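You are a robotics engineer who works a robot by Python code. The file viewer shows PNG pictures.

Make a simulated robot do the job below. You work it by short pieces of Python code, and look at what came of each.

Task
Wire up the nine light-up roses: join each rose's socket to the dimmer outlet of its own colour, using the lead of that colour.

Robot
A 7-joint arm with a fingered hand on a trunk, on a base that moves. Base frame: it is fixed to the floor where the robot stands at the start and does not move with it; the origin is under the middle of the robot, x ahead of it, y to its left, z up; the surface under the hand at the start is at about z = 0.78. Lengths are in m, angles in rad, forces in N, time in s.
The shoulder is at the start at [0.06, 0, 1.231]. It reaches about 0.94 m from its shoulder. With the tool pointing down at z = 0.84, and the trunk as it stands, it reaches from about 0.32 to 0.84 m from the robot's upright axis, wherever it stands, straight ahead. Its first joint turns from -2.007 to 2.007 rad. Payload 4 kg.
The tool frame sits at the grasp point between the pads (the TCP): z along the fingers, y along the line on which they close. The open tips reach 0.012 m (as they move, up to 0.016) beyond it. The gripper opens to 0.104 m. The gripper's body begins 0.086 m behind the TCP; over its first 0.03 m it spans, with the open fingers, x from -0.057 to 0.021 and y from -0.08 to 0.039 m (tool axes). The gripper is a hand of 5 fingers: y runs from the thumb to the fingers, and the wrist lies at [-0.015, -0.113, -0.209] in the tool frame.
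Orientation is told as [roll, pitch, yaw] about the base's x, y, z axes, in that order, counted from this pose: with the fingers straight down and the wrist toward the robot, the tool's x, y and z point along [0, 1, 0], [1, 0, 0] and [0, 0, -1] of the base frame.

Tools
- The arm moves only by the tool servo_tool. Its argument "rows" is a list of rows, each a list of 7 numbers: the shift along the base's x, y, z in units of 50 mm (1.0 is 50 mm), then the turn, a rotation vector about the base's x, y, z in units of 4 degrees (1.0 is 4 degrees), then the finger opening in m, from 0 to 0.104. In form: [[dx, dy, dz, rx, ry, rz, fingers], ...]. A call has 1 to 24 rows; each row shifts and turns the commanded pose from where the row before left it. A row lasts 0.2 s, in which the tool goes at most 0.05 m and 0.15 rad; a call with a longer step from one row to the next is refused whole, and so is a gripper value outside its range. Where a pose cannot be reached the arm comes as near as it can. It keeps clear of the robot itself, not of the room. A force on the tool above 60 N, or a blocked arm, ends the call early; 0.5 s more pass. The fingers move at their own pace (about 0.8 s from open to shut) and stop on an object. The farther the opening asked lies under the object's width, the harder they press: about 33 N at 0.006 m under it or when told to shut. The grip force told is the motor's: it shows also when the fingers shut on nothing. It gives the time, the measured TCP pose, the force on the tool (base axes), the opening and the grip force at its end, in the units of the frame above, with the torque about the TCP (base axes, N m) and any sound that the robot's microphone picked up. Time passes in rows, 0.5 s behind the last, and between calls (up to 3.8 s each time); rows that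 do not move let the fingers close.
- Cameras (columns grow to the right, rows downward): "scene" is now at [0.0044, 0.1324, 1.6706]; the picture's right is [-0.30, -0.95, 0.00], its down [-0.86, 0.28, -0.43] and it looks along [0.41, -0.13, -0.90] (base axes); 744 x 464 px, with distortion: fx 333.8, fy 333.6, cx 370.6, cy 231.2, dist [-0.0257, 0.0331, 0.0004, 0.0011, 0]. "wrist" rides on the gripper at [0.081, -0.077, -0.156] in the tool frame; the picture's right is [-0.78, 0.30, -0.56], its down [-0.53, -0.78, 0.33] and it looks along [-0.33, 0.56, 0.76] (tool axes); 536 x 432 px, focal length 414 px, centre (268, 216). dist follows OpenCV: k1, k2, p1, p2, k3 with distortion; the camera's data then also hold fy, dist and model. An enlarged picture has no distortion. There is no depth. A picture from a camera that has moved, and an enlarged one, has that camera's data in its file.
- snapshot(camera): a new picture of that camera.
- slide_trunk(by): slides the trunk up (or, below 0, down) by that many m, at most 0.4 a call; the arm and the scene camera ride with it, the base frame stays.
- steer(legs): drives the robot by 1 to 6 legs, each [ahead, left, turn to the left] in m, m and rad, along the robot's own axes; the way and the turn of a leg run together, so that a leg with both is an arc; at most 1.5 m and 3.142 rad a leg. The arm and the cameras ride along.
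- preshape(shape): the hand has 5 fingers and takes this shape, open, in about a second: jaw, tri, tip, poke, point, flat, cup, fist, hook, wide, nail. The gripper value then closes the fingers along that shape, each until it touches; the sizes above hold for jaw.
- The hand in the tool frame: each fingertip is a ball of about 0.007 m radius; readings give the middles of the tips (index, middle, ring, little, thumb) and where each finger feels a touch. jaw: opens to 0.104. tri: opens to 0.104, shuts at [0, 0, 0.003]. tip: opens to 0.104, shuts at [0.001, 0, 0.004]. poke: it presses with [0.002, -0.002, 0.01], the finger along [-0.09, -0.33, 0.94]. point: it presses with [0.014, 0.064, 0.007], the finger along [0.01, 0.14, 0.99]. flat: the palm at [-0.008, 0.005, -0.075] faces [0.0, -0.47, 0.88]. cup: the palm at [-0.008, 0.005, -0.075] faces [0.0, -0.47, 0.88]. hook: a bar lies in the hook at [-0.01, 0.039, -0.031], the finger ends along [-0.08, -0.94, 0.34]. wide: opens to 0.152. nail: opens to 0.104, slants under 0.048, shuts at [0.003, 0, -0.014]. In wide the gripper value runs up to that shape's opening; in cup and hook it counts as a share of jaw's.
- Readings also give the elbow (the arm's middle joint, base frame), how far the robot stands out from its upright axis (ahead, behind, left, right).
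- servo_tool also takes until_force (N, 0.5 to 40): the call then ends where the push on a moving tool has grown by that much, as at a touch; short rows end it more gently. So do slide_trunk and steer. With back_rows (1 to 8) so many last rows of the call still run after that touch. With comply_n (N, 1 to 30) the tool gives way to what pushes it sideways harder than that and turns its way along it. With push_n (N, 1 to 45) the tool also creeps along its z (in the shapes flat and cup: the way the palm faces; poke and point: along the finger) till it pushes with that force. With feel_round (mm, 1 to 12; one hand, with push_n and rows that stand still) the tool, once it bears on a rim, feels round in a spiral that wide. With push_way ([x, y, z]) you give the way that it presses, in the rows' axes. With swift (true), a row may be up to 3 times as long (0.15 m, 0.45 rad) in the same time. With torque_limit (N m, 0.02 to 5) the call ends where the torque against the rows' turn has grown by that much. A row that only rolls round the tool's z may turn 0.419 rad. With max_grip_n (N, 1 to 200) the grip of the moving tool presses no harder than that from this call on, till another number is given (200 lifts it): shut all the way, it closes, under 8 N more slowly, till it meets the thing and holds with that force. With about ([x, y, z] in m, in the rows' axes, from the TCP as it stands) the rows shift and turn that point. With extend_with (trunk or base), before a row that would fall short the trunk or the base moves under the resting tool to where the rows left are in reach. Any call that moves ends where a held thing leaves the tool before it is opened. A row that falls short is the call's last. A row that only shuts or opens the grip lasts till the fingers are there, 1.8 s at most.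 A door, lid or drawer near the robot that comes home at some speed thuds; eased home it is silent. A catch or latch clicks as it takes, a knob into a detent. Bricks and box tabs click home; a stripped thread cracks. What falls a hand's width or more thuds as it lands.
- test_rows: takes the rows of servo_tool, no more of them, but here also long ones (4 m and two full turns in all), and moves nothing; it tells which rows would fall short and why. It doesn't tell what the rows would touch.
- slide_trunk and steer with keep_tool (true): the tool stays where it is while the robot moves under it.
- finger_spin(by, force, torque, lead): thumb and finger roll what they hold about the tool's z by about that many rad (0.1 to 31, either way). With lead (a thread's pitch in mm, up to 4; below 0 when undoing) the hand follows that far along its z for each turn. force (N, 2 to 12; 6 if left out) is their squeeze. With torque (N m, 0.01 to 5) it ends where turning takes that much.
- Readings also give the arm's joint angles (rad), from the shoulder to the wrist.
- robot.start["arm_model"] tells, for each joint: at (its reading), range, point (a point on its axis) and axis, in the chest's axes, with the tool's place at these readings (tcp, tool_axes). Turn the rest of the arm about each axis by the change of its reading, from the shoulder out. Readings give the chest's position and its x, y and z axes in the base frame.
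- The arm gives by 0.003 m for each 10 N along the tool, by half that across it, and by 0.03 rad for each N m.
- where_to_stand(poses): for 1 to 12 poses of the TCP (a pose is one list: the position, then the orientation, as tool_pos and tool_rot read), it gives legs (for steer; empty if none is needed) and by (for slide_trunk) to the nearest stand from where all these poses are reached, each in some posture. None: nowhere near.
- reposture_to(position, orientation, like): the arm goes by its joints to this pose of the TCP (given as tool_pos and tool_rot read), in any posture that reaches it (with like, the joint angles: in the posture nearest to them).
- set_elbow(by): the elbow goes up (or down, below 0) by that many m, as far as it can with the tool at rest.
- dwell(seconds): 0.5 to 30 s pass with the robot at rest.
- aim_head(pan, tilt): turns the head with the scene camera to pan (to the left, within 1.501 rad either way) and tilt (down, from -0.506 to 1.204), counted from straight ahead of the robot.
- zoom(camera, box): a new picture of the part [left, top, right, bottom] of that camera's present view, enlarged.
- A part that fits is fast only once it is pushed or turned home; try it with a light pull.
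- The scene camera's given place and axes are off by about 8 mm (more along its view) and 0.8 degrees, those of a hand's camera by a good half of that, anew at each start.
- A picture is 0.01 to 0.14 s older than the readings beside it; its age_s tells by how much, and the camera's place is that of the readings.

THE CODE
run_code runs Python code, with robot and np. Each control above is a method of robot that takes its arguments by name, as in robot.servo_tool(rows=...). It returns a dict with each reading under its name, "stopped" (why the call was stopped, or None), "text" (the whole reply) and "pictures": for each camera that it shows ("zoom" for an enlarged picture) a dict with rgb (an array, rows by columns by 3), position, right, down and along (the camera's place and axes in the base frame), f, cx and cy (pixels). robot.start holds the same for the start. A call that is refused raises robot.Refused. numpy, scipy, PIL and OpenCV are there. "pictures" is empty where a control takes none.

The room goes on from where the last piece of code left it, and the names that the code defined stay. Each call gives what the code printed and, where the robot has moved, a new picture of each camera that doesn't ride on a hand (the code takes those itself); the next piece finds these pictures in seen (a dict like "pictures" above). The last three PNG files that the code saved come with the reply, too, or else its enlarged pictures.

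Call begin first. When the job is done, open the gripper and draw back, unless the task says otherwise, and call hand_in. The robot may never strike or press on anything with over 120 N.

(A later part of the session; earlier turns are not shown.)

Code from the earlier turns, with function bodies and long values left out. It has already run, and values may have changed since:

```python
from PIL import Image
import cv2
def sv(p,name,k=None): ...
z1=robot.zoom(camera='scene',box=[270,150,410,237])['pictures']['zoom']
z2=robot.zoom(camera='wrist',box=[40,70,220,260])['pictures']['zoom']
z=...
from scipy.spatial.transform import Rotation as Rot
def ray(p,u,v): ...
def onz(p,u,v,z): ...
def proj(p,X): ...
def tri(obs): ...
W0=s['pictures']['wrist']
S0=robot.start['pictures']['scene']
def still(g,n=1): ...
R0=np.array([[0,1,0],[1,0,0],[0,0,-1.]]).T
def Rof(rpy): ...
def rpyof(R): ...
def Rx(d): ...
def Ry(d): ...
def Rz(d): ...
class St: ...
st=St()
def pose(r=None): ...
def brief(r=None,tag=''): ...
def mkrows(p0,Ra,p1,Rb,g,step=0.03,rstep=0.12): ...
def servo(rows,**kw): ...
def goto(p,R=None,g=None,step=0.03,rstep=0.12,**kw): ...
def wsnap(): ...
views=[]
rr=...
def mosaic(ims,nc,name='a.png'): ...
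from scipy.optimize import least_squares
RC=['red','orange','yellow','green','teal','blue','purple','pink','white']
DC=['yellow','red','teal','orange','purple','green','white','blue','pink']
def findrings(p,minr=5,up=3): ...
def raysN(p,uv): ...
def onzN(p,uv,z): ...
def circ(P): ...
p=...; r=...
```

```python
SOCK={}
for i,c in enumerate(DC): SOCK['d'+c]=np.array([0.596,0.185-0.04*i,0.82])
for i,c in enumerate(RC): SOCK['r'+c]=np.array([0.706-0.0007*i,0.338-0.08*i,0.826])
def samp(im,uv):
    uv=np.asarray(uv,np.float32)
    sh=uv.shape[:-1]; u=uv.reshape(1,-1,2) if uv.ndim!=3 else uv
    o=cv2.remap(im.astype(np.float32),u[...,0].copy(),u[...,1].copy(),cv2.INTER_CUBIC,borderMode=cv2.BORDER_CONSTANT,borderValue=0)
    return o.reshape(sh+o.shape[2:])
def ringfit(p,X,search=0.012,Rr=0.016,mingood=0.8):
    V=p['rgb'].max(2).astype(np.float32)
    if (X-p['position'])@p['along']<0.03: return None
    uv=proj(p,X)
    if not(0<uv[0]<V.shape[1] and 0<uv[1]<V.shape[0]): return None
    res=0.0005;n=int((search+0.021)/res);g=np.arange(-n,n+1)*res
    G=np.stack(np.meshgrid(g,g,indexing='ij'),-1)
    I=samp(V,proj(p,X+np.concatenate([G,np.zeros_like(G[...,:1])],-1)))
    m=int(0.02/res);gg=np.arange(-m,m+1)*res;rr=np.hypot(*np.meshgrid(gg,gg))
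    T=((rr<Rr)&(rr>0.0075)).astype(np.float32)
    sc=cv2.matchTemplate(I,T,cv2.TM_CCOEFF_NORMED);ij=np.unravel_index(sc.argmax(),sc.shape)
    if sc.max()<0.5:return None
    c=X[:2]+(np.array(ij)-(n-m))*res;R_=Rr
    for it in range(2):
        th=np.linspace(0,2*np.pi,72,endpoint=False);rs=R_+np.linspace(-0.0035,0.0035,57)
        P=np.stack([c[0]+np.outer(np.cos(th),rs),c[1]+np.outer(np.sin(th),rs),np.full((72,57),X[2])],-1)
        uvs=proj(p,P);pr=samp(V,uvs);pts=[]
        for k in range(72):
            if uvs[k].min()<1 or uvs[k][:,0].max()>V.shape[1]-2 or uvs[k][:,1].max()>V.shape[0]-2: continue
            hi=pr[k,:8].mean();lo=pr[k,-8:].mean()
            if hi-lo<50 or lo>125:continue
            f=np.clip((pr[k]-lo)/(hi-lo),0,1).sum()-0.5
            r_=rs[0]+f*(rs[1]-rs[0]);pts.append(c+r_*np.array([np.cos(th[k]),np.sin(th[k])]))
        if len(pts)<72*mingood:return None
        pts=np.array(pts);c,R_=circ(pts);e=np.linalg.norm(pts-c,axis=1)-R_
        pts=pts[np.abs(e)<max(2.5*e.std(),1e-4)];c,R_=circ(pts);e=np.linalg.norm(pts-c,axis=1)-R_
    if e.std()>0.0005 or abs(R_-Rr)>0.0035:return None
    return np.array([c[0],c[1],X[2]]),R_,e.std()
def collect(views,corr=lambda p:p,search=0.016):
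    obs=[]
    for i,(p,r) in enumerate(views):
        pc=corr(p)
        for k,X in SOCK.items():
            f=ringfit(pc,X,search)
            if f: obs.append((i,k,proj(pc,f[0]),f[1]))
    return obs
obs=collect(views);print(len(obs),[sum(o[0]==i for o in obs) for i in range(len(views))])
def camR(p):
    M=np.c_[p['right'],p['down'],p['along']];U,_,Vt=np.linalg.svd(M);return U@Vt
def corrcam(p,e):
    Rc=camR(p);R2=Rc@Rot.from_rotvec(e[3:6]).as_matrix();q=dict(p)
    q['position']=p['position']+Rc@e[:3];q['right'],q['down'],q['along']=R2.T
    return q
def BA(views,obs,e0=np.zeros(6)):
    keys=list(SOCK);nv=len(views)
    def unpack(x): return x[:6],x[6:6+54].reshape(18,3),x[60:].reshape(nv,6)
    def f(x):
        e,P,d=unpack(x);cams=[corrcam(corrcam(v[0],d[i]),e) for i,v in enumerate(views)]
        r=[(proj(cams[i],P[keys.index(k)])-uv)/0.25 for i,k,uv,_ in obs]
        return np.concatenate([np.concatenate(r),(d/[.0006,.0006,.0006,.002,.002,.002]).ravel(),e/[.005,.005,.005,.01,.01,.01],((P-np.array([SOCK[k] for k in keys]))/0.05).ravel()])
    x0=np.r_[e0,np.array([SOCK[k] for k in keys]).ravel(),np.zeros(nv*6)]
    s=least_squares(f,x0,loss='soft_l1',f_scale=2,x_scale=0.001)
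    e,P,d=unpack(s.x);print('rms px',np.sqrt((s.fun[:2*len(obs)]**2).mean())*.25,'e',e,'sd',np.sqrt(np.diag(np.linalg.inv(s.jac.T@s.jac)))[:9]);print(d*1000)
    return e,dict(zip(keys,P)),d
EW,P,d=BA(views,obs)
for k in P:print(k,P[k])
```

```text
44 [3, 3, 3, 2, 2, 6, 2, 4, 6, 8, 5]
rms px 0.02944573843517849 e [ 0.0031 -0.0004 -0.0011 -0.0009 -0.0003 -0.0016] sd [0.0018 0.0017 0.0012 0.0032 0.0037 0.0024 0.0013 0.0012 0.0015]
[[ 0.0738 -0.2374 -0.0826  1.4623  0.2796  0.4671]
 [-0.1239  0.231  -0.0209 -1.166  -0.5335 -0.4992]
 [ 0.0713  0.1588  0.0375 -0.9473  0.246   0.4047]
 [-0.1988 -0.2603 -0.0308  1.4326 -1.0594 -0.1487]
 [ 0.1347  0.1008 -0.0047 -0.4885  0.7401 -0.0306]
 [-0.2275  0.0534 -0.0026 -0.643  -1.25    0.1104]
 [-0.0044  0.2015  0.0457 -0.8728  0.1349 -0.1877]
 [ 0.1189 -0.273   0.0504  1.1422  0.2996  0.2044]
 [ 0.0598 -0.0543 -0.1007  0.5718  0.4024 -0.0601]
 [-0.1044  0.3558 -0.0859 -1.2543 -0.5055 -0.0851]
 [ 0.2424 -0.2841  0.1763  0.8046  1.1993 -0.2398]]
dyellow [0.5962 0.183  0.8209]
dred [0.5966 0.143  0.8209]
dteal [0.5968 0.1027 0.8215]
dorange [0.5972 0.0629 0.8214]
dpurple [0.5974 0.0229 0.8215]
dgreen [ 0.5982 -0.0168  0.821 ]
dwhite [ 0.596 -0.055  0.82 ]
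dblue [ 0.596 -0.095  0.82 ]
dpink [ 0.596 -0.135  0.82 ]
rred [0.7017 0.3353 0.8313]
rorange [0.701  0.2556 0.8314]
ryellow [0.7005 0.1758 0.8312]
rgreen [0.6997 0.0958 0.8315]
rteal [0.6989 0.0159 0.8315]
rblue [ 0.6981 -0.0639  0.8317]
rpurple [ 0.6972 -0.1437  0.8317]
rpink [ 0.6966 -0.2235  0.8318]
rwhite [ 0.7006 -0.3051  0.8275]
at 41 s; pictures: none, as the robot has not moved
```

```python
import inspect
def ringfit(p,X,search=0.012,Rr=0.016,mingood=0.8):
    V=p['rgb'].max(2).astype(np.float32)
    if (X-p['position'])@p['along']<0.03: return None
    uv=proj(p,X)
    if not(0<uv[0]<V.shape[1] and 0<uv[1]<V.shape[0]): return None
    res=0.0005;n=int((search+0.021)/res);g=np.arange(-n,n+1)*res
    G=np.stack(np.meshgrid(g,g,indexing='ij'),-1)
    I=samp(V,proj(p,X+np.concatenate([G,np.zeros_like(G[...,:1])],-1)))
    m=int(0.02/res);gg=np.arange(-m,m+1)*res;rr=np.hypot(*np.meshgrid(gg,gg))
    T=((rr<Rr)&(rr>0.0075)).astype(np.float32)
    sc=cv2.matchTemplate(I,T,cv2.TM_CCOEFF_NORMED);ij=np.unravel_index(sc.argmax(),sc.shape)
    if sc.max()<0.4:return None
    c=X[:2]+(np.array(ij)-(n-m))*res;R_=Rr
    for it in range(2):
        th=np.linspace(0,2*np.pi,72,endpoint=False);rs=R_+np.linspace(-0.003,0.003,57)
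        P=np.stack([c[0]+np.outer(np.cos(th),rs),c[1]+np.outer(np.sin(th),rs),np.full((72,57),X[2])],-1)
        uvs=proj(p,P);pr=samp(V,uvs);pts=[]
        for k in range(72):
            if uvs[k].min()<1 or uvs[k][:,0].max()>V.shape[1]-2 or uvs[k][:,1].max()>V.shape[0]-2: continue
            hi=pr[k,:8].mean();lo=pr[k,-8:].mean()
            if hi-lo<35:continue
            f=np.clip((pr[k]-lo)/(hi-lo),0,1).sum()-0.5
            r_=rs[0]+f*(rs[1]-rs[0]);pts.append(c+r_*np.array([np.cos(th[k]),np.sin(th[k])]))
        if len(pts)<72*mingood:return None
        pts=np.array(pts);c,R_=circ(pts);e=np.linalg.norm(pts-c,axis=1)-R_
        pts=pts[np.abs(e)<max(2.5*e.std(),1e-4)];c,R_=circ(pts);e=np.linalg.norm(pts-c,axis=1)-R_
    if e.std()>0.0004 or abs(R_-Rr)>0.002:return None
    return np.array([c[0],c[1],X[2]]),R_,e.std()
for k in ['dwhite','dblue','dpink']: P[k]=P['dgreen']+(DC.index(k[1:])-5)*np.array([0.0004,-0.04,0])
P['rwhite']=P['rpink']+[-0.0007,-0.08,0]
SOCK=P
obs=collect(views,lambda p:corrcam(p,EW),0.008);print(len(obs),[sum(o[0]==i for o in obs) for i in range(len(views))], np.median([o[3] for o in obs]))
EW,P,d=BA(views,obs)
for k in P:print(k,P[k],sum(o[1]==k for o in obs))
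SOCK=P
# compare tool_pos noise against camera noise
for i,(p,r) in enumerate(views):
    t,R=pose(r);q=corrcam(p,d[i]);print((R.T@(p['position']-t))*1000,(R.T@(q['position']-t))*1000)
```

```text
88 [6, 10, 8, 5, 3, 14, 12, 8, 9, 8, 5] 0.015343586625122151
rms px 0.03679621375450911 e [ 0.0031 -0.0003 -0.0014 -0.0002 -0.001  -0.0018] sd [0.001  0.0009 0.0009 0.0018 0.0022 0.0019 0.0009 0.0008 0.001 ]
[[ 0.105  -0.2612 -0.0556  1.1162  0.0297  1.2111]
 [-0.1777  0.4535 -0.1928 -1.0382 -0.3798 -0.9173]
 [ 0.0926  0.2234  0.0423 -0.8937  0.2009  0.4584]
 [-0.2329 -0.4189  0.331   1.8282 -1.1343  0.222 ]
 [ 0.1645  0.1466 -0.1696 -0.5998  0.8456 -0.1304]
 [-0.3875 -0.0677  0.2532 -1.2214 -0.9791  0.2241]
 [ 0.0523  0.2829 -0.0854 -0.6318  0.4434 -0.3726]
 [ 0.1665 -0.4143  0.109   1.1966  0.3937  0.2976]
 [ 0.1354 -0.1057 -0.1093  0.9014  0.566  -0.4111]
 [-0.1765  0.3542 -0.151  -1.304  -0.8082  0.0949]
 [ 0.2862 -0.1971  0.0158  0.7423  0.7339 -0.7291]]
dyellow [0.5957 0.1832 0.8216] 7
dred [0.5961 0.1432 0.8216] 6
dteal [0.5965 0.1032 0.8216] 6
dorange [0.5969 0.0632 0.8216] 6
dpurple [0.5972 0.0233 0.8216] 6
dgreen [ 0.5976 -0.0166  0.8216] 5
dwhite [ 0.598  -0.0566  0.8216] 7
dblue [ 0.5984 -0.0965  0.8217] 5
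dpink [ 0.5987 -0.1365  0.8217] 5
rred [0.7011 0.3358 0.8319] 4
rorange [0.7006 0.2561 0.8318] 4
ryellow [0.7002 0.1763 0.8315] 4
rgreen [0.6994 0.0963 0.8316] 5
rteal [0.6987 0.0164 0.8316] 5
rblue [ 0.698  -0.0635  0.8316] 4
rpurple [ 0.6973 -0.1433  0.8316] 4
rpink [ 0.6967 -0.2232  0.8315] 3
rwhite [ 0.6961 -0.303   0.8315] 2
[  82.5     -76.556  -155.9235] [  82.5771  -76.3526 -156.1107]
[  82.4435  -75.4565 -156.5071] [  82.4037  -75.9687 -156.4051]
[  83.7     -77.3566 -156.5227] [  83.4943  -77.4792 -156.4683]
[  80.0474  -76.0547 -155.2604] [  80.341   -75.614  -155.0178]
[  81.1213  -76.7561 -154.7626] [  80.9716  -76.9157 -154.9341]
[  81.5526  -77.7083 -156.1499] [  81.8052  -77.6295 -155.7641]
[  83.1374  -77.6398 -156.1345] [  82.9744  -77.8918 -156.1348]
[  81.5899  -77.9761 -156.3208] [  81.6457  -77.5443 -156.468 ]
[  82.1536  -77.97   -154.9603] [  82.1413  -77.9092 -155.1541]
[  81.8885  -76.6325 -155.6224] [  81.886   -77.0438 -155.521 ]
[  82.5136  -78.0079 -155.134 ] [  82.392   -77.7616 -155.3474]
at 41 s; pictures: none, as the robot has not moved
```

```python
def fitcam(ps,e0,prior=(.008,.008,.008,.014,.014,.014),search=0.012,sig=0.3,keys=None,mingood=0.8):
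    ob=[]
    for p in ps:
        pc=corrcam(p,e0)
        for k,X in SOCK.items():
            if keys and k not in keys: continue
            f=ringfit(pc,X,search,Rr=0.0153,mingood=mingood)
            if f: ob.append((p,X,proj(pc,f[0]),k))
    if not ob: return e0,[],0
    def f(e): return np.r_[np.concatenate([(proj(corrcam(p,e),X)-uv)/sig for p,X,uv,k in ob]),(e-e0)/prior]
    s=least_squares(f,e0,x_scale=0.001,loss='soft_l1',f_scale=2)
    return s.x,[o[3] for o in ob],np.sqrt((s.fun[:-6]**2).mean())*sig
ZA=z['pictures']['zoom'] if 'pictures' in z else None
for k,uv in dict(rred=(232,177),rwhite=(428,130.5),dyellow=(290,194),dpink=(390,167)).items(): print(k,proj(S0,SOCK[k]),uv)
pts=dict(rred=(232,177),rwhite=(428,130.5),dyellow=(290,194),dpink=(390,167))
s_=least_squares(lambda e:np.r_[np.concatenate([proj(corrcam(S0,e),SOCK[k])-uv for k,uv in pts.items()]),e/[.008,.008,.008,.014,.014,.014]],np.zeros(6),x_scale=.001)
ES,ks,rm=fitcam([z1],s_.x);print(ES,ks,rm)
# roses
V=[corrcam(corrcam(v[0],d[i]),EW) for i,v in enumerate(views)]
print('teal blossom',tri([(V[2],375,452-432),(V[6],1453-1072,40),(V[8],948-536,456-432),(V[10],495,905-864)]))
print('teal hub',tri([(V[2],330,492-432),(V[6],1380-1072,52),(V[8],901-536,497-432),(V[10],461,974-864)]))
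print('teal base',tri([(V[2],306,513-432),(V[6],1346-1072,57),(V[8],874-536,516-432),(V[10],447,1004-864)]))
print('green leaf L',tri([(V[10],330,960-864),(V[9],1373-1072,486-432)]))
print('step corner top front left',tri([(V[10],113,951-864),(V[4],197,66),(V[9],1190-1072,450-432)]))
print('low corner top front left',tri([(V[10],90,1000-864),(V[4],164,117),(V[9],1158-1072,488-432)]))
def ortho(p,z=0.788,x0=0.2,x1=0.8,y0=-0.45,y1=0.55,res=0.0007):
    xs=np.arange(x1,x0,-res);ys=np.arange(y1,y0,-res)
    G=np.stack(list(np.meshgrid(xs,ys,indexing='ij'))+[np.full((len(xs),len(ys)),z)],-1)
    uv=proj(p,G);uv[((G-p['position'])@p['along'])<0.01]=-99
    im=np.ascontiguousarray(np.clip(samp(p['rgb'],uv),0,255).astype(np.uint8))
    for x in np.arange(np.ceil(x0*20)/20,x1,0.05):
        j=int((x1-x)/res);cv2.line(im,(0,j),(8,j),(255,255,0),1);cv2.putText(im,'%.2f'%x,(10,j+4),0,0.4,(255,255,0),1)
    for y in np.arange(np.ceil(y0*20)/20,y1,0.05):
        j=int((y1-y)/res);cv2.line(im,(j,im.shape[0]-8),(j,im.shape[0]),(255,255,0),1);cv2.putText(im,'%.2f'%y,(j-14,im.shape[0]-12),0,0.4,(255,255,0),1)
    return im
za=robot.zoom(camera='scene',box=[180,100,530,350])['pictures']['zoom']
Image.fromarray(ortho(corrcam(za,ES))).save('a.png')
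Image.fromarray(ortho(corrcam(S0,ES))).save('b.png')
sv(robot.zoom(camera='scene',box=[280,130,400,210])['pictures']['zoom'],'c.png')
```

```text
rred [237.8179 171.9751] (232, 177)
rwhite [432.3648 124.4146] (428, 130.5)
dyellow [294.5944 188.6177] (290, 194)
dpink [394.4493 161.4397] (390, 167)
[ 0.001  -0.0048  0.0058  0.013   0.0134 -0.0009] ['dyellow', 'dred', 'dteal', 'dorange', 'dpurple', 'dgreen', 'dwhite', 'dblue', 'dpink', 'ryellow', 'rgreen'] 0.03790460291152547
teal blossom (array([0.7671, 0.0149, 0.962 ]), [0.0019, 0.0012, 0.0011, 0.0003])
teal hub (array([0.767 , 0.0146, 0.8949]), [0.0009, 0.0025, 0.0032, 0.0015])
teal base (array([0.7632, 0.016 , 0.8582]), [0.002, 0.0008, 0.0019, 0.0016])
green leaf L (array([0.8209, 0.1422, 0.8426]), [0.0057, 0.0057])
step corner top front left (array([0.7369, 0.3755, 0.8472]), [0.0039, 0.0067, 0.0029])
low corner top front left (array([0.6743, 0.374 , 0.8264]), [0.0063, 0.0077, 0.0013])
at 41 s; pictures: a.png, b.png, c.png
```

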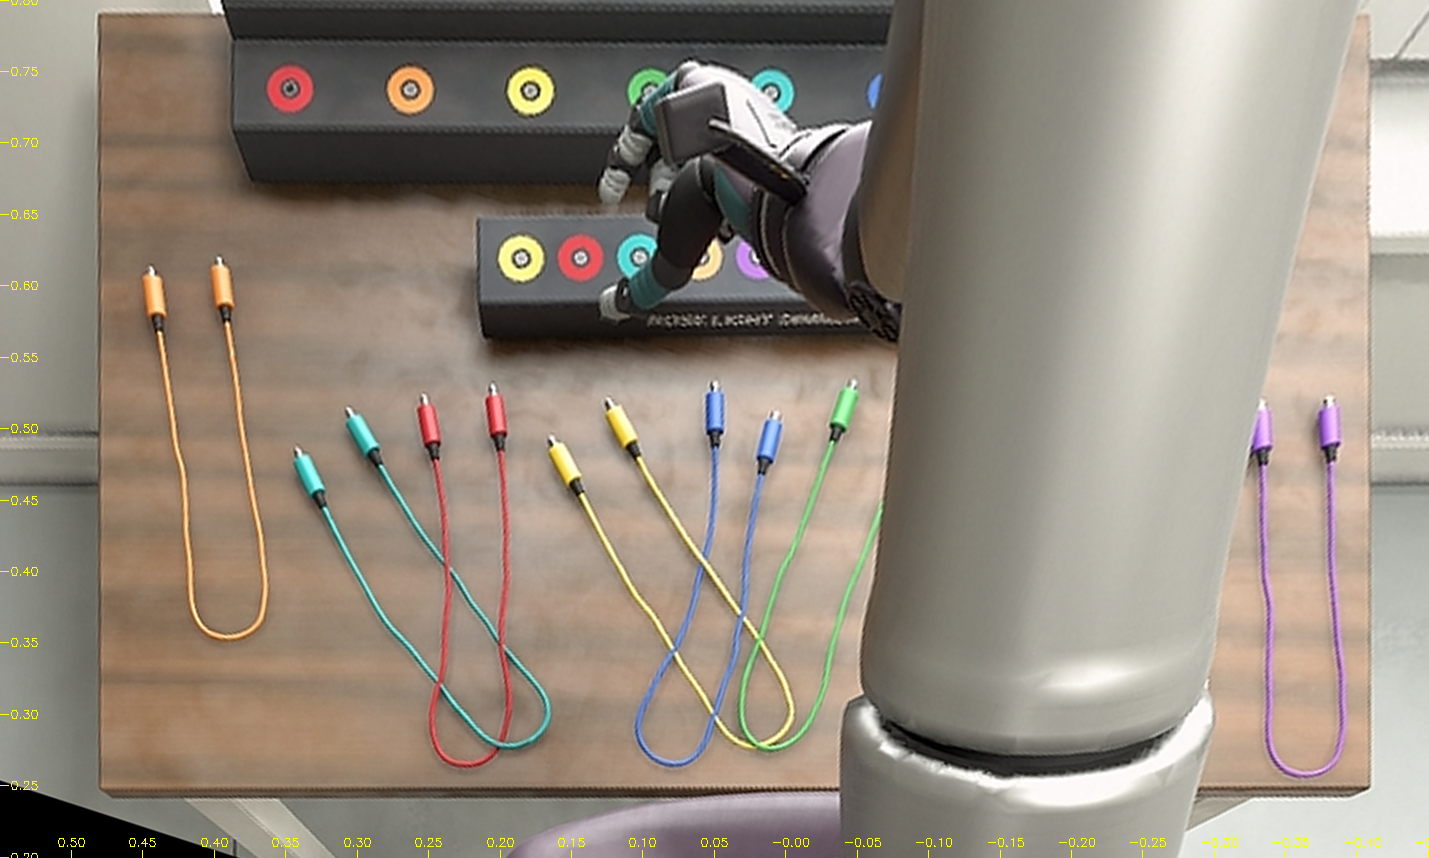

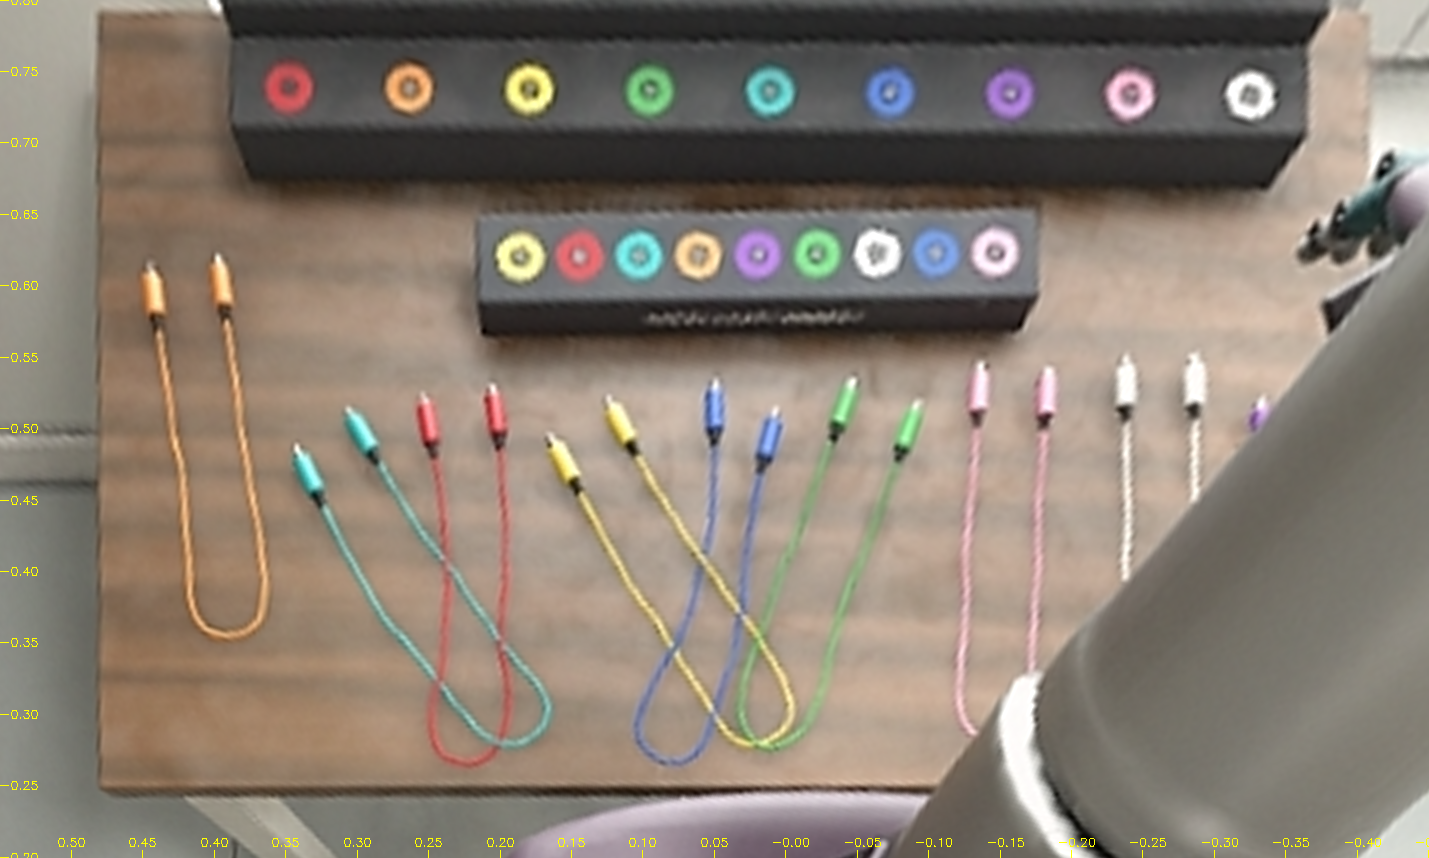

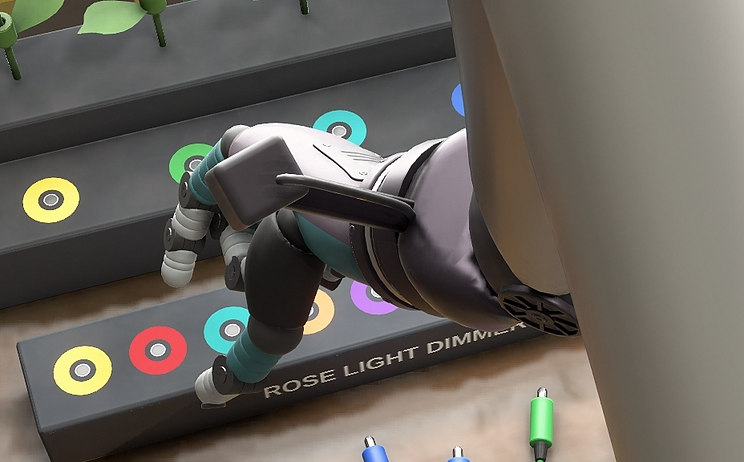

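```python
AM=robot.start['arm_model'];AQ=np.array(AM['at']);AP=np.array(AM['point']);AX=np.array(AM['axis']);AX/=np.linalg.norm(AX,axis=1)[:,None];AR=np.array(AM['range'])
def FK(q,chest=None):
    chest=np.array(st.r['chest position']) if chest is None else chest
    R=np.eye(3);t=np.zeros(3);pts=[]
    for i in range(7):
        pts.append(R@AP[i]+t+chest)
        Ri=Rot.from_rotvec(AX[i]*(q[i]-AQ[i])).as_matrix();t=R@(AP[i]-Ri@AP[i])+t;R=R@Ri
    return R@np.array(AM['tcp'])+t+chest,R@np.array(AM['tool_axes']).T,np.array(pts)
p_,R_,pts=FK(st.r['joint angles']);print(p_,rpyof(R_),st.r['tool_pos'],st.r['tool_rot'],pts[3],st.r['elbow'])
def IK(p,R,q0,chest=None,w=0.003):
    q0=np.clip(np.array(q0,float),AR[:,0]+0.03,AR[:,1]-0.03)
    def f(q):
        a,b,_=FK(q,chest);return np.r_[a-p,0.3*Rot.from_matrix(b@R.T).as_rotvec(),w*(q-q0)]
    s=least_squares(f,q0,bounds=(AR[:,0]+0.02,AR[:,1]-0.02));return s.x,np.linalg.norm(s.fun[:6])
def Rpick(psi,b=45): return Rz(psi-90)@Rx(b)@R0
def Rins(phi,a=45): return Rz(phi)@Rx(-a)@R0
print(Rpick(0),Rins(0))
q=st.r['joint angles']
for n,p,R in [('pick pink',[.527,-.135,.79],Rpick(0)),('ins dpink',SOCK['dpink']+[0,0,.02],Rins(0)),('ins rpink',SOCK['rpink']+[0,0,.02],Rins(40)),('ins rwhite',SOCK['rwhite']+[0,0,.02],Rins(40)),('pick purple',[.5,-.38,.79],Rpick(0)),('pick orange',[.59,.44,.79],Rpick(5)),('pick teal',[.47,.335,.79],Rpick(25)),('ins dy',SOCK['dyellow']+[0,0,.02],Rins(0)),('ins rred',SOCK['rred']+[0,0,.02],Rins(40))]:
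    qq,e=IK(np.array(p),R,[0,1.0,-0.3,1.7,0,0,0]);print(n,qq,round(e,4),FK(qq)[2][3],FK(qq)[2][5])
```

```text
[0.4997 0.1207 0.9739] [ 0.6068 -0.003   0.0029] [0.5001, 0.1226, 0.9716] [0.608, 0.003, 0.004] [0.3094 0.0284 1.4762] [0.3104, 0.0289, 1.474]
[[ 0.7071  0.      0.7071]
 [ 0.     -1.      0.    ]
 [ 0.7071  0.     -0.7071]] [[ 0.      1.      0.    ]
 [ 0.7071  0.     -0.7071]
 [-0.7071  0.     -0.7071]]
pick pink [ 0.1402  1.4494  0.0638  1.8053  0.6756 -1.0973  1.0536] 0.0001 [ 0.4044 -0.0485  1.2746] [ 0.3685 -0.0216  0.9274]
ins dpink [-0.6989  1.6097 -0.8936  1.6152  0.4339 -0.1806  0.0695] 0.0001 [0.3281 0.225  1.2184] [0.4853 0.0008 1.0003]
ins rpink [ 0.118   1.3693 -0.4066  1.3521 -0.5525 -0.6841 -0.3233] 0.0 [ 0.4008 -0.0403  1.3022] [ 0.5215 -0.1908  1.0101]
ins rwhite [ 0.2663  1.426  -0.4436  1.197  -0.758  -0.7059 -0.1688] 0.0001 [ 0.3945 -0.0911  1.2827] [ 0.5209 -0.2706  1.01  ]
pick purple [ 0.8049  1.4487  0.0506  1.58    0.0581 -0.8588  0.9594] 0.0001 [ 0.3012 -0.2503  1.2747] [ 0.3415 -0.2665  0.9274]
pick orange [-0.9536  1.9944  0.9117  0.0549  1.2454 -1.4123 -0.0778] 0.0138 [0.2452 0.2602 1.0881] [0.4146 0.5248 0.9338]
pick teal [-0.7314  1.529   0.3859  1.4373  1.2466 -1.2634  0.6878] 0.0001 [0.3206 0.2336 1.2467] [0.2784 0.3707 0.9274]
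ins dy [-0.4418  1.4202  0.3424  1.1984  1.478  -1.1936 -1.6917] 0.0002 [0.3731 0.148  1.2847] [0.4821 0.3204 1.0001]
ins rred [-0.5658  1.4997  0.2286  0.8816  1.2875 -0.6826 -2.0621] 0.0004 [0.3551 0.1872 1.257 ] [0.5257 0.3678 1.0104]
at 41 s; pictures: none, as the robot has not moved
```

```python
def check(p,R,p0=None,Ra=None):
    if p0 is None:p0,Ra=pose()
    rows=mkrows(p0,Ra,p,R,st.g,step=0.1,rstep=0.3)
    t=robot.test_rows(rows=rows);print(t['text']);return t
goto([0.48,0.0,0.97],Rz(-30)@Rx(20)@R0);brief()
check([0.50,-0.135,0.90],Rpick(0))
goto([0.50,-0.135,0.90],Rpick(0),g=0.04);brief()
pA,_=wsnap()
goto([0.515,-0.135,0.83],Rpick(0));servo(still(0.04,2));brief();print(st.r['elbow'])
pB,_=wsnap()
mosaic([pA['rgb'],pB['rgb']],2)
def wzoom(X,k=4):
    p,_=wsnap();uv=proj(corrcam(p,EW),X);w,h=536/k,432/k
    x0=float(np.clip(uv[0]-w/2,0,536-w));y0=float(np.clip(uv[1]-h/2,0,432-h))
    return robot.zoom(camera='wrist',box=[x0,y0,x0+w,y0+h])['pictures']['zoom']
zB=wzoom([0.522,-0.135,0.789],4);sv(zB,'b.png',2)
```

```text
t 42.7 p [0.4788, -0.0013, 0.9697] rot [0.349, -0.001, -0.523] F [-0.4, -0.5, -0.9] op 0.0492 gf 0.1 q [-0.305, 0.717, -0.405, 2.3, -0.251, -0.579, 0.997] 
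every row is in reach
fingertips at the last pose, as now bent (base frame): [[0.503, -0.167, 0.896], [0.46, -0.132, 0.926], [0.444, -0.129, 0.92], [0.431, -0.128, 0.916], [0.502, -0.103, 0.897]]
 t 45.1 p [0.4984, -0.136, 0.8987] rot [0.788, -0.007, -1.576] F [-0.5, -0.3, 0.9] op 0.0385 gf 0.1 q [-0.239, 1.164, -0.297, 2.122, 0.712, -0.862, 1.379] 
 t 46.7 p [0.5165, -0.1332, 0.829] rot [0.782, 0.003, -1.568] F [-0.37, 0.19, 0.15] op 0.0385 gf 0.1 q [-0.222, 1.365, -0.271, 1.937, 0.733, -0.864, 1.396] 
[0.3929, 0.0765, 1.3029]
at 47 s; pictures: scene, a.png, b.png
```

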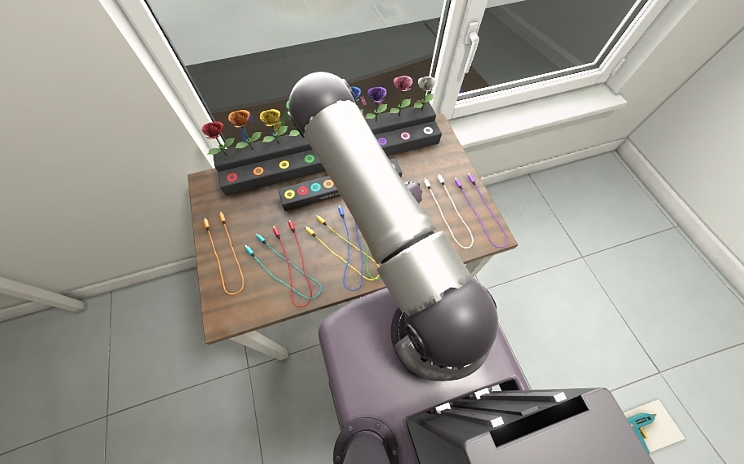

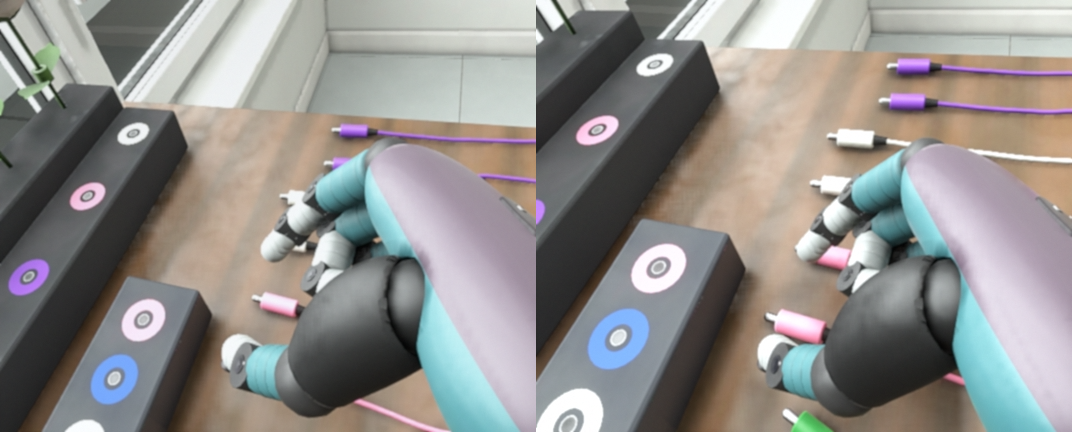

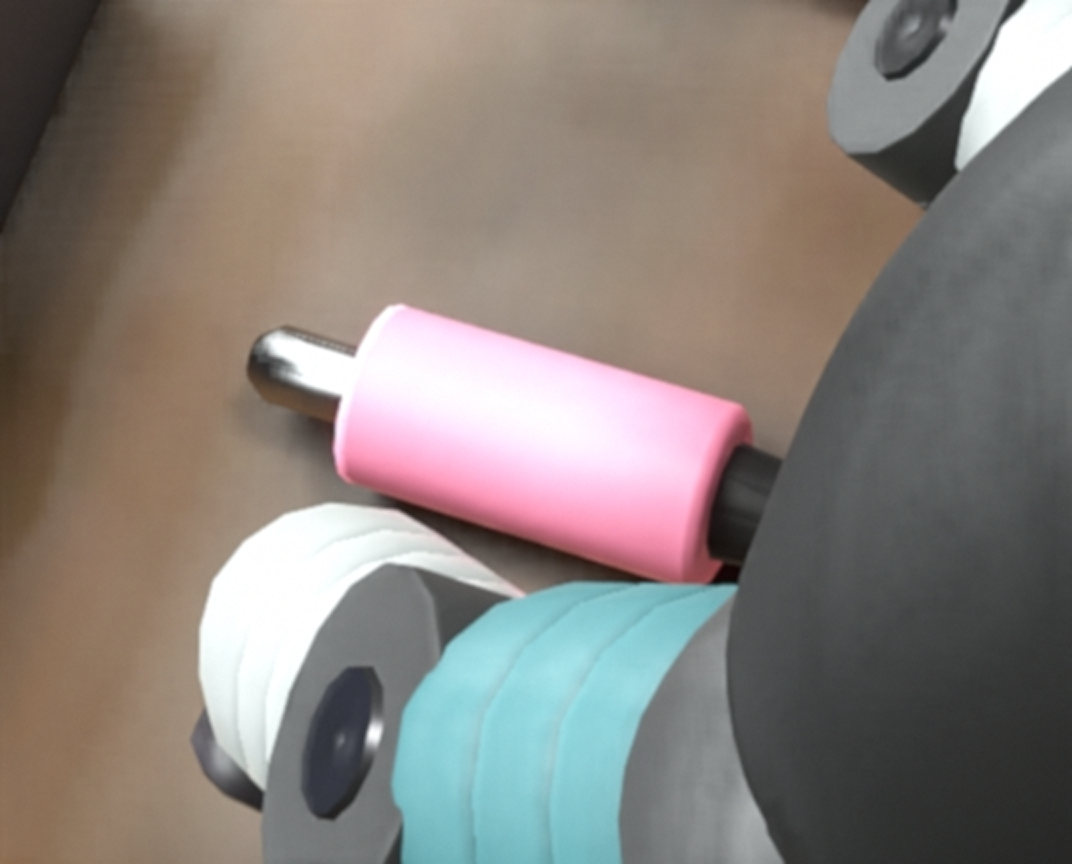

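```python
DIM=dict(R=0.0065,L=0.028,rp=0.003,Lp=0.009,ch=0.0007)
def sil(p,c,u,D=None,part='all'):
    """3D silhouette points and outward 3D normals of the plug (c body centre, u toward pin)"""
    D=D or DIM;R,L,rp,Lp,ch=D['R'],D['L'],D['rp'],D['Lp'],D['ch']
    v=p['position']-c;al=v@u;w=v-al*u;dd=np.linalg.norm(w);w=w/dd;n=np.cross(u,w)
    P=[];N=[];T=[]
    def rad(t): return np.cos(t)*w+np.sin(t)*n
    t0=np.arccos(np.clip(R/dd,-1,1))
    for sg in (1,-1):
        for s in np.linspace(-L/2+0.002,L/2-0.002,14): P.append(c+s*u+R*rad(sg*t0));N.append(rad(sg*t0));T.append(0)
    for e in (1,-1):
        facing=(al*e-L/2)>0
        ts=np.pi+np.linspace(-1.25,1.25,11) if facing else np.linspace(-1.25,1.25,11)
        for t in ts:
            nn=rad(t);X=c+e*(L/2-ch)*u+(R-ch)*nn
            vv=p['position']-X;tg=np.cross(u,nn);m=np.cross(vv,tg);m/=np.linalg.norm(m)
            if m@(e*u+nn)<0:m=-m
            if facing and abs(np.sin(t))<0.72: tag=9
            else: tag=1 if e==1 else 2
            P.append(X+ch*m);N.append(m);T.append(tag)
    t1=np.arccos(np.clip(rp/dd,-1,1))
    for sg in (1,-1):
        for s in np.linspace(L/2+0.003,L/2+Lp-rp,4): P.append(c+s*u+rp*rad(sg*t1));N.append(rad(sg*t1));T.append(3)
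    cc=c+(L/2+Lp-rp)*u;vv=p['position']-cc;vv/=np.linalg.norm(vv);a=u-(u@vv)*vv;a/=np.linalg.norm(a)
    for t in np.linspace(-1.0,1.0,5):
        m=np.cos(t)*a+np.sin(t)*n;P.append(cc+rp*m);N.append(m);T.append(4)
    return np.array(P),np.array(N),np.array(T)
def edges(p,c,u,rng,D=None,col=None):
    P,N,T=sil(p,c,u,D);uv=proj(p,P);d=proj(p,P+N*1e-4)-uv;sc=np.linalg.norm(d,axis=1)/1e-4;d/=np.linalg.norm(d,axis=1)[:,None]
    ppm=np.median(sc);blur=max(0.6,p['f']/414.5*0.35) if p['rgb'].shape[1]==536 else 0.8
    if '_b' not in p: p['_b']=cv2.GaussianBlur(p['rgb'].astype(np.float32),(0,0),blur)
    rp_=max(rng*ppm,2.0);s=np.arange(-rp_-1,rp_+1.01,0.25)
    Q=uv[:,None,:]+s[None,:,None]*d[:,None,:];pr=samp(p['_b'],Q)
    g=np.linalg.norm(pr[:,8:]-pr[:,:-8],axis=2);sm=s[4:-4]
    gw=g*np.exp(-0.5*(sm/(rp_*0.9))**2);j=gw.argmax(1);off=np.zeros(len(P));wt=np.zeros(len(P))
    H,W=p['rgb'].shape[:2]
    for i in range(len(P)):
        k=j[i]
        if k<2 or k>len(sm)-3 or T[i]==9 or not(3<uv[i,0]<W-4 and 3<uv[i,1]<H-4):continue
        a,b,c_=g[i,k-2],g[i,k],g[i,k+2];den=a-2*b+c_
        off[i]=sm[k]+(np.clip(0.5*(a-c_)/den,-1,1)*0.5 if den<0 else 0)
        wt[i]=np.clip(b/25,0,1)*(0.6 if T[i]>=3 else 1)
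    return uv+off[:,None]*d,d,wt,ppm
def uvec(az,el): return np.array([np.cos(az)*np.cos(el),np.sin(az)*np.cos(el),np.sin(el)])
def overlay(p,c,u,D=None,E=None,k=2):
    im=cv2.resize(p['rgb'],None,fx=k,fy=k,interpolation=cv2.INTER_CUBIC).copy()
    P,N,T=sil(p,c,u,D)
    for q,t in zip(proj(p,P),T):
        if t!=9: cv2.circle(im,tuple(int(round(a)) for a in (q+.5)*k-.5),2,(0,255,0),-1)
    if E is not None:
        for q,w in zip(E[0],E[2]):
            if w>0.2: cv2.circle(im,tuple(int(round(a)) for a in (q+.5)*k-.5),1,(255,0,0),-1)
    return im
eB,ks,rm=fitcam([pB],EW,prior=(.0004,.0004,.0004,.001,.001,.001),sig=0.08,search=0.004);print(eB,ks,rm)
cB=corrcam(zB,eB)
# more views of the same plug
goto([0.47,-0.14,0.86],Rz(20)@Rx(0)@R0);servo(still(0.06,2));brief()
pC,_=wsnap();eC,ks,rm=fitcam([pC],EW,prior=(.0004,.0004,.0004,.001,.001,.001),sig=0.08,search=0.004);print(eC,ks,rm)
zC=wzoom([0.522,-0.135,0.789],4);cC=corrcam(zC,eC)
x=np.array([0.524,-0.135,0.788,0,0,0.0065,0.028,0.003,0.009])
mosaic([overlay(cB,x[:3],uvec(0,0)),overlay(cC,x[:3],uvec(0,0))],2);sv(pC,'b.png')
```

```text
[ 0.0022 -0.0012 -0.0017 -0.0006 -0.0012 -0.0003] ['dblue', 'dpink', 'rpink', 'rwhite'] 0.05897319921554306
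 t 51.5 p [0.4698, -0.1425, 0.8614] rot [0.0, 0.007, 0.344] F [-0.27, 0.01, -0.15] op 0.0584 gf 0.2 q [-0.318, 1.552, -1.026, 1.925, -0.798, -1.389, 0.939] 
[ 0.0026 -0.0007 -0.0014  0.0013 -0.0017 -0.0021] ['dgreen', 'dwhite', 'dblue', 'rblue', 'rpurple'] 0.03242762168521403
at 52 s; pictures: scene, b.png
```

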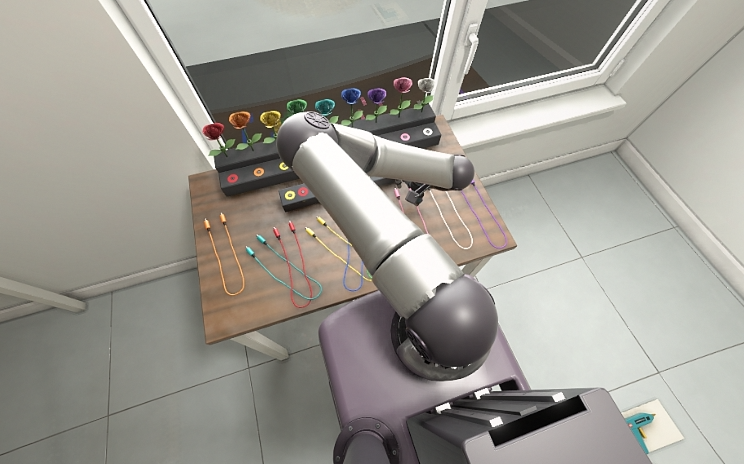

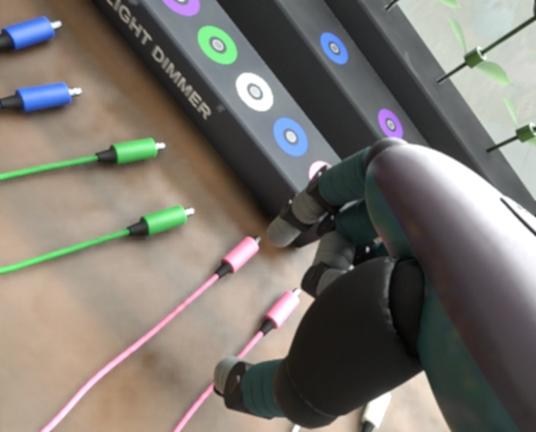

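```python
print(st.r['chest position'],st.r['elbow'])
print(tri([(cB,(335+715+400+745)/8-0,(470+580+305+410)/8),(cC,268,216)]))
def fitplug(cams,x0,fd,prior,rngs=(0.003,0.002,0.001,0.0006,0.0005)):
    x=np.array(x0,float)
    for rng in rngs:
        c,u,D=fd(x);E=[edges(p,c,u,rng,D) for p in cams]
        def f(x):
            c,u,D=fd(x);r=[]
            for p,(q,d,w,ppm) in zip(cams,E):
                r.append(((proj(p,sil(p,c,u,D)[0])-q)*d).sum(1)*w/ppm/max(rng/5,0.00006))
            return np.concatenate(r+[prior(x)])
        s=least_squares(f,x,loss='cauchy',f_scale=1.0,x_scale='jac',diff_step=None);x=s.x
    r=s.fun[:sum(len(e[2]) for e in E)];w=np.concatenate([e[2] for e in E])
    inl=((np.abs(r)<1.5)&(w>0.3))
    return x,E,int(inl.sum()),s
fdall=lambda x:(x[:3],uvec(x[3],x[4]),dict(R=x[5],L=x[6],rp=x[7],Lp=x[8],ch=0.0007))
x0=np.array([0.524,-0.135,0.788,0,0,0.0065,0.028,0.003,0.009])
x,E,n,s_=fitplug([cB,cC],x0,fdall,lambda x:(x-x0)/[.01,.01,.01,.3,.3,.003,.01,.002,.005],rngs=(0.004,0.003,0.002,0.001,0.0006,0.0004))
print(x*1000,n)
c,u,D=fdall(x)
Image.fromarray(overlay(cB,c,u,D,E[0])).save('a.png');Image.fromarray(overlay(cC,c,u,D,E[1])).save('b.png')
```

```text
[0.0019, 0.0004, 1.2356] [0.3917, 0.1061, 1.2437]
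(array([ 0.5217, -0.1343,  0.79  ]), [0.0005, 0.0005])
[ 524.6081 -136.387   784.9799  -32.5107  120.6257    6.1881   24.8993   -0.0107    7.1055] 73
at 52 s; pictures: a.png, b.png
```

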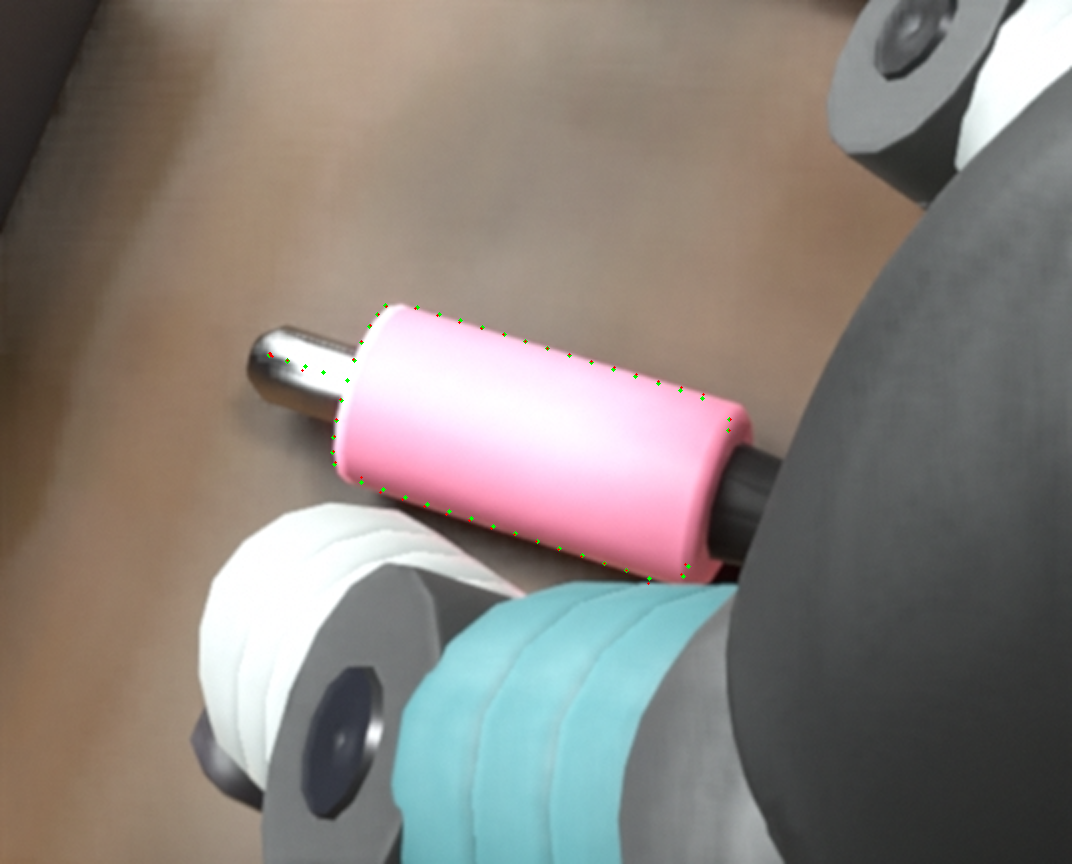

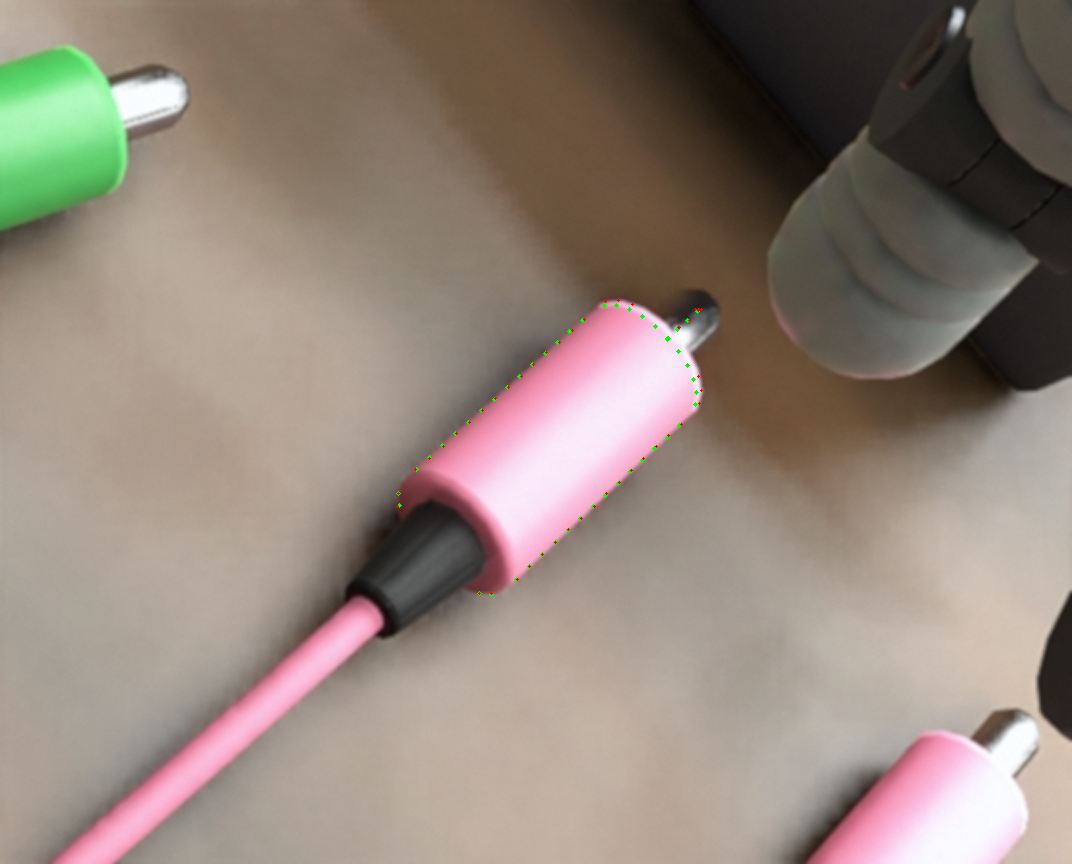

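```python
cz1=corrcam(z1,ES);cz2=corrcam(corrcam(z2,d[0]*0),EW)
e0_,ks,rm=fitcam([W0],EW,prior=(.0004,.0004,.0004,.001,.001,.001),sig=0.08,search=0.004);cz2=corrcam(z2,e0_)
eA,ks,rm=fitcam([pA],EW,prior=(.0004,.0004,.0004,.001,.001,.001),sig=0.08,search=0.004)
fd2=lambda x:(x[:3],uvec(x[3],x[4]),dict(R=x[5],L=x[6],rp=0.003,Lp=x[7],ch=0.0007))
x0=np.array([0.523,-0.1355,0.7876,-0.03,0,0.0061,0.027,0.008])
cams=[cB,cC,cz1,cz2,V[1],V[8],V[7]]
x,E,n,s_=fitplug(cams,x0,fd2,lambda x:(x-x0)/[.01,.01,.01,.3,.01,.003,.01,.005],rngs=(0.0015,0.001,0.0006,0.0004))
print(x*1000,n)
c,u,D=fd2(x)
def crop(p,c,u,D=None,E=None,half=0.03,size=480):
    uv=proj(p,c);ppm=p['f']/((c-p['position'])@p['along']);k=size/(2*half*ppm)
    M=np.array([[k,0,size/2-k*uv[0]],[0,k,size/2-k*uv[1]]]);im=cv2.warpAffine(p['rgb'],M,(size,size),flags=cv2.INTER_CUBIC)
    P,N,T=sil(p,c,u,D)
    for q,t in zip(proj(p,P),T):
        if t!=9: cv2.circle(im,tuple(int(round(a*16)) for a in M@[q[0],q[1],1]),24,(0,255,0),-1,cv2.LINE_AA,4)
    return im
mosaic([crop(p,c,u,D,half=0.026,size=440) for p in cams],4)
```

```text
[ 523.2555 -135.9089  787.6471  -49.7178  -18.5867    5.8694   26.7596    8.5125] 131
at 52 s; pictures: a.png
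```

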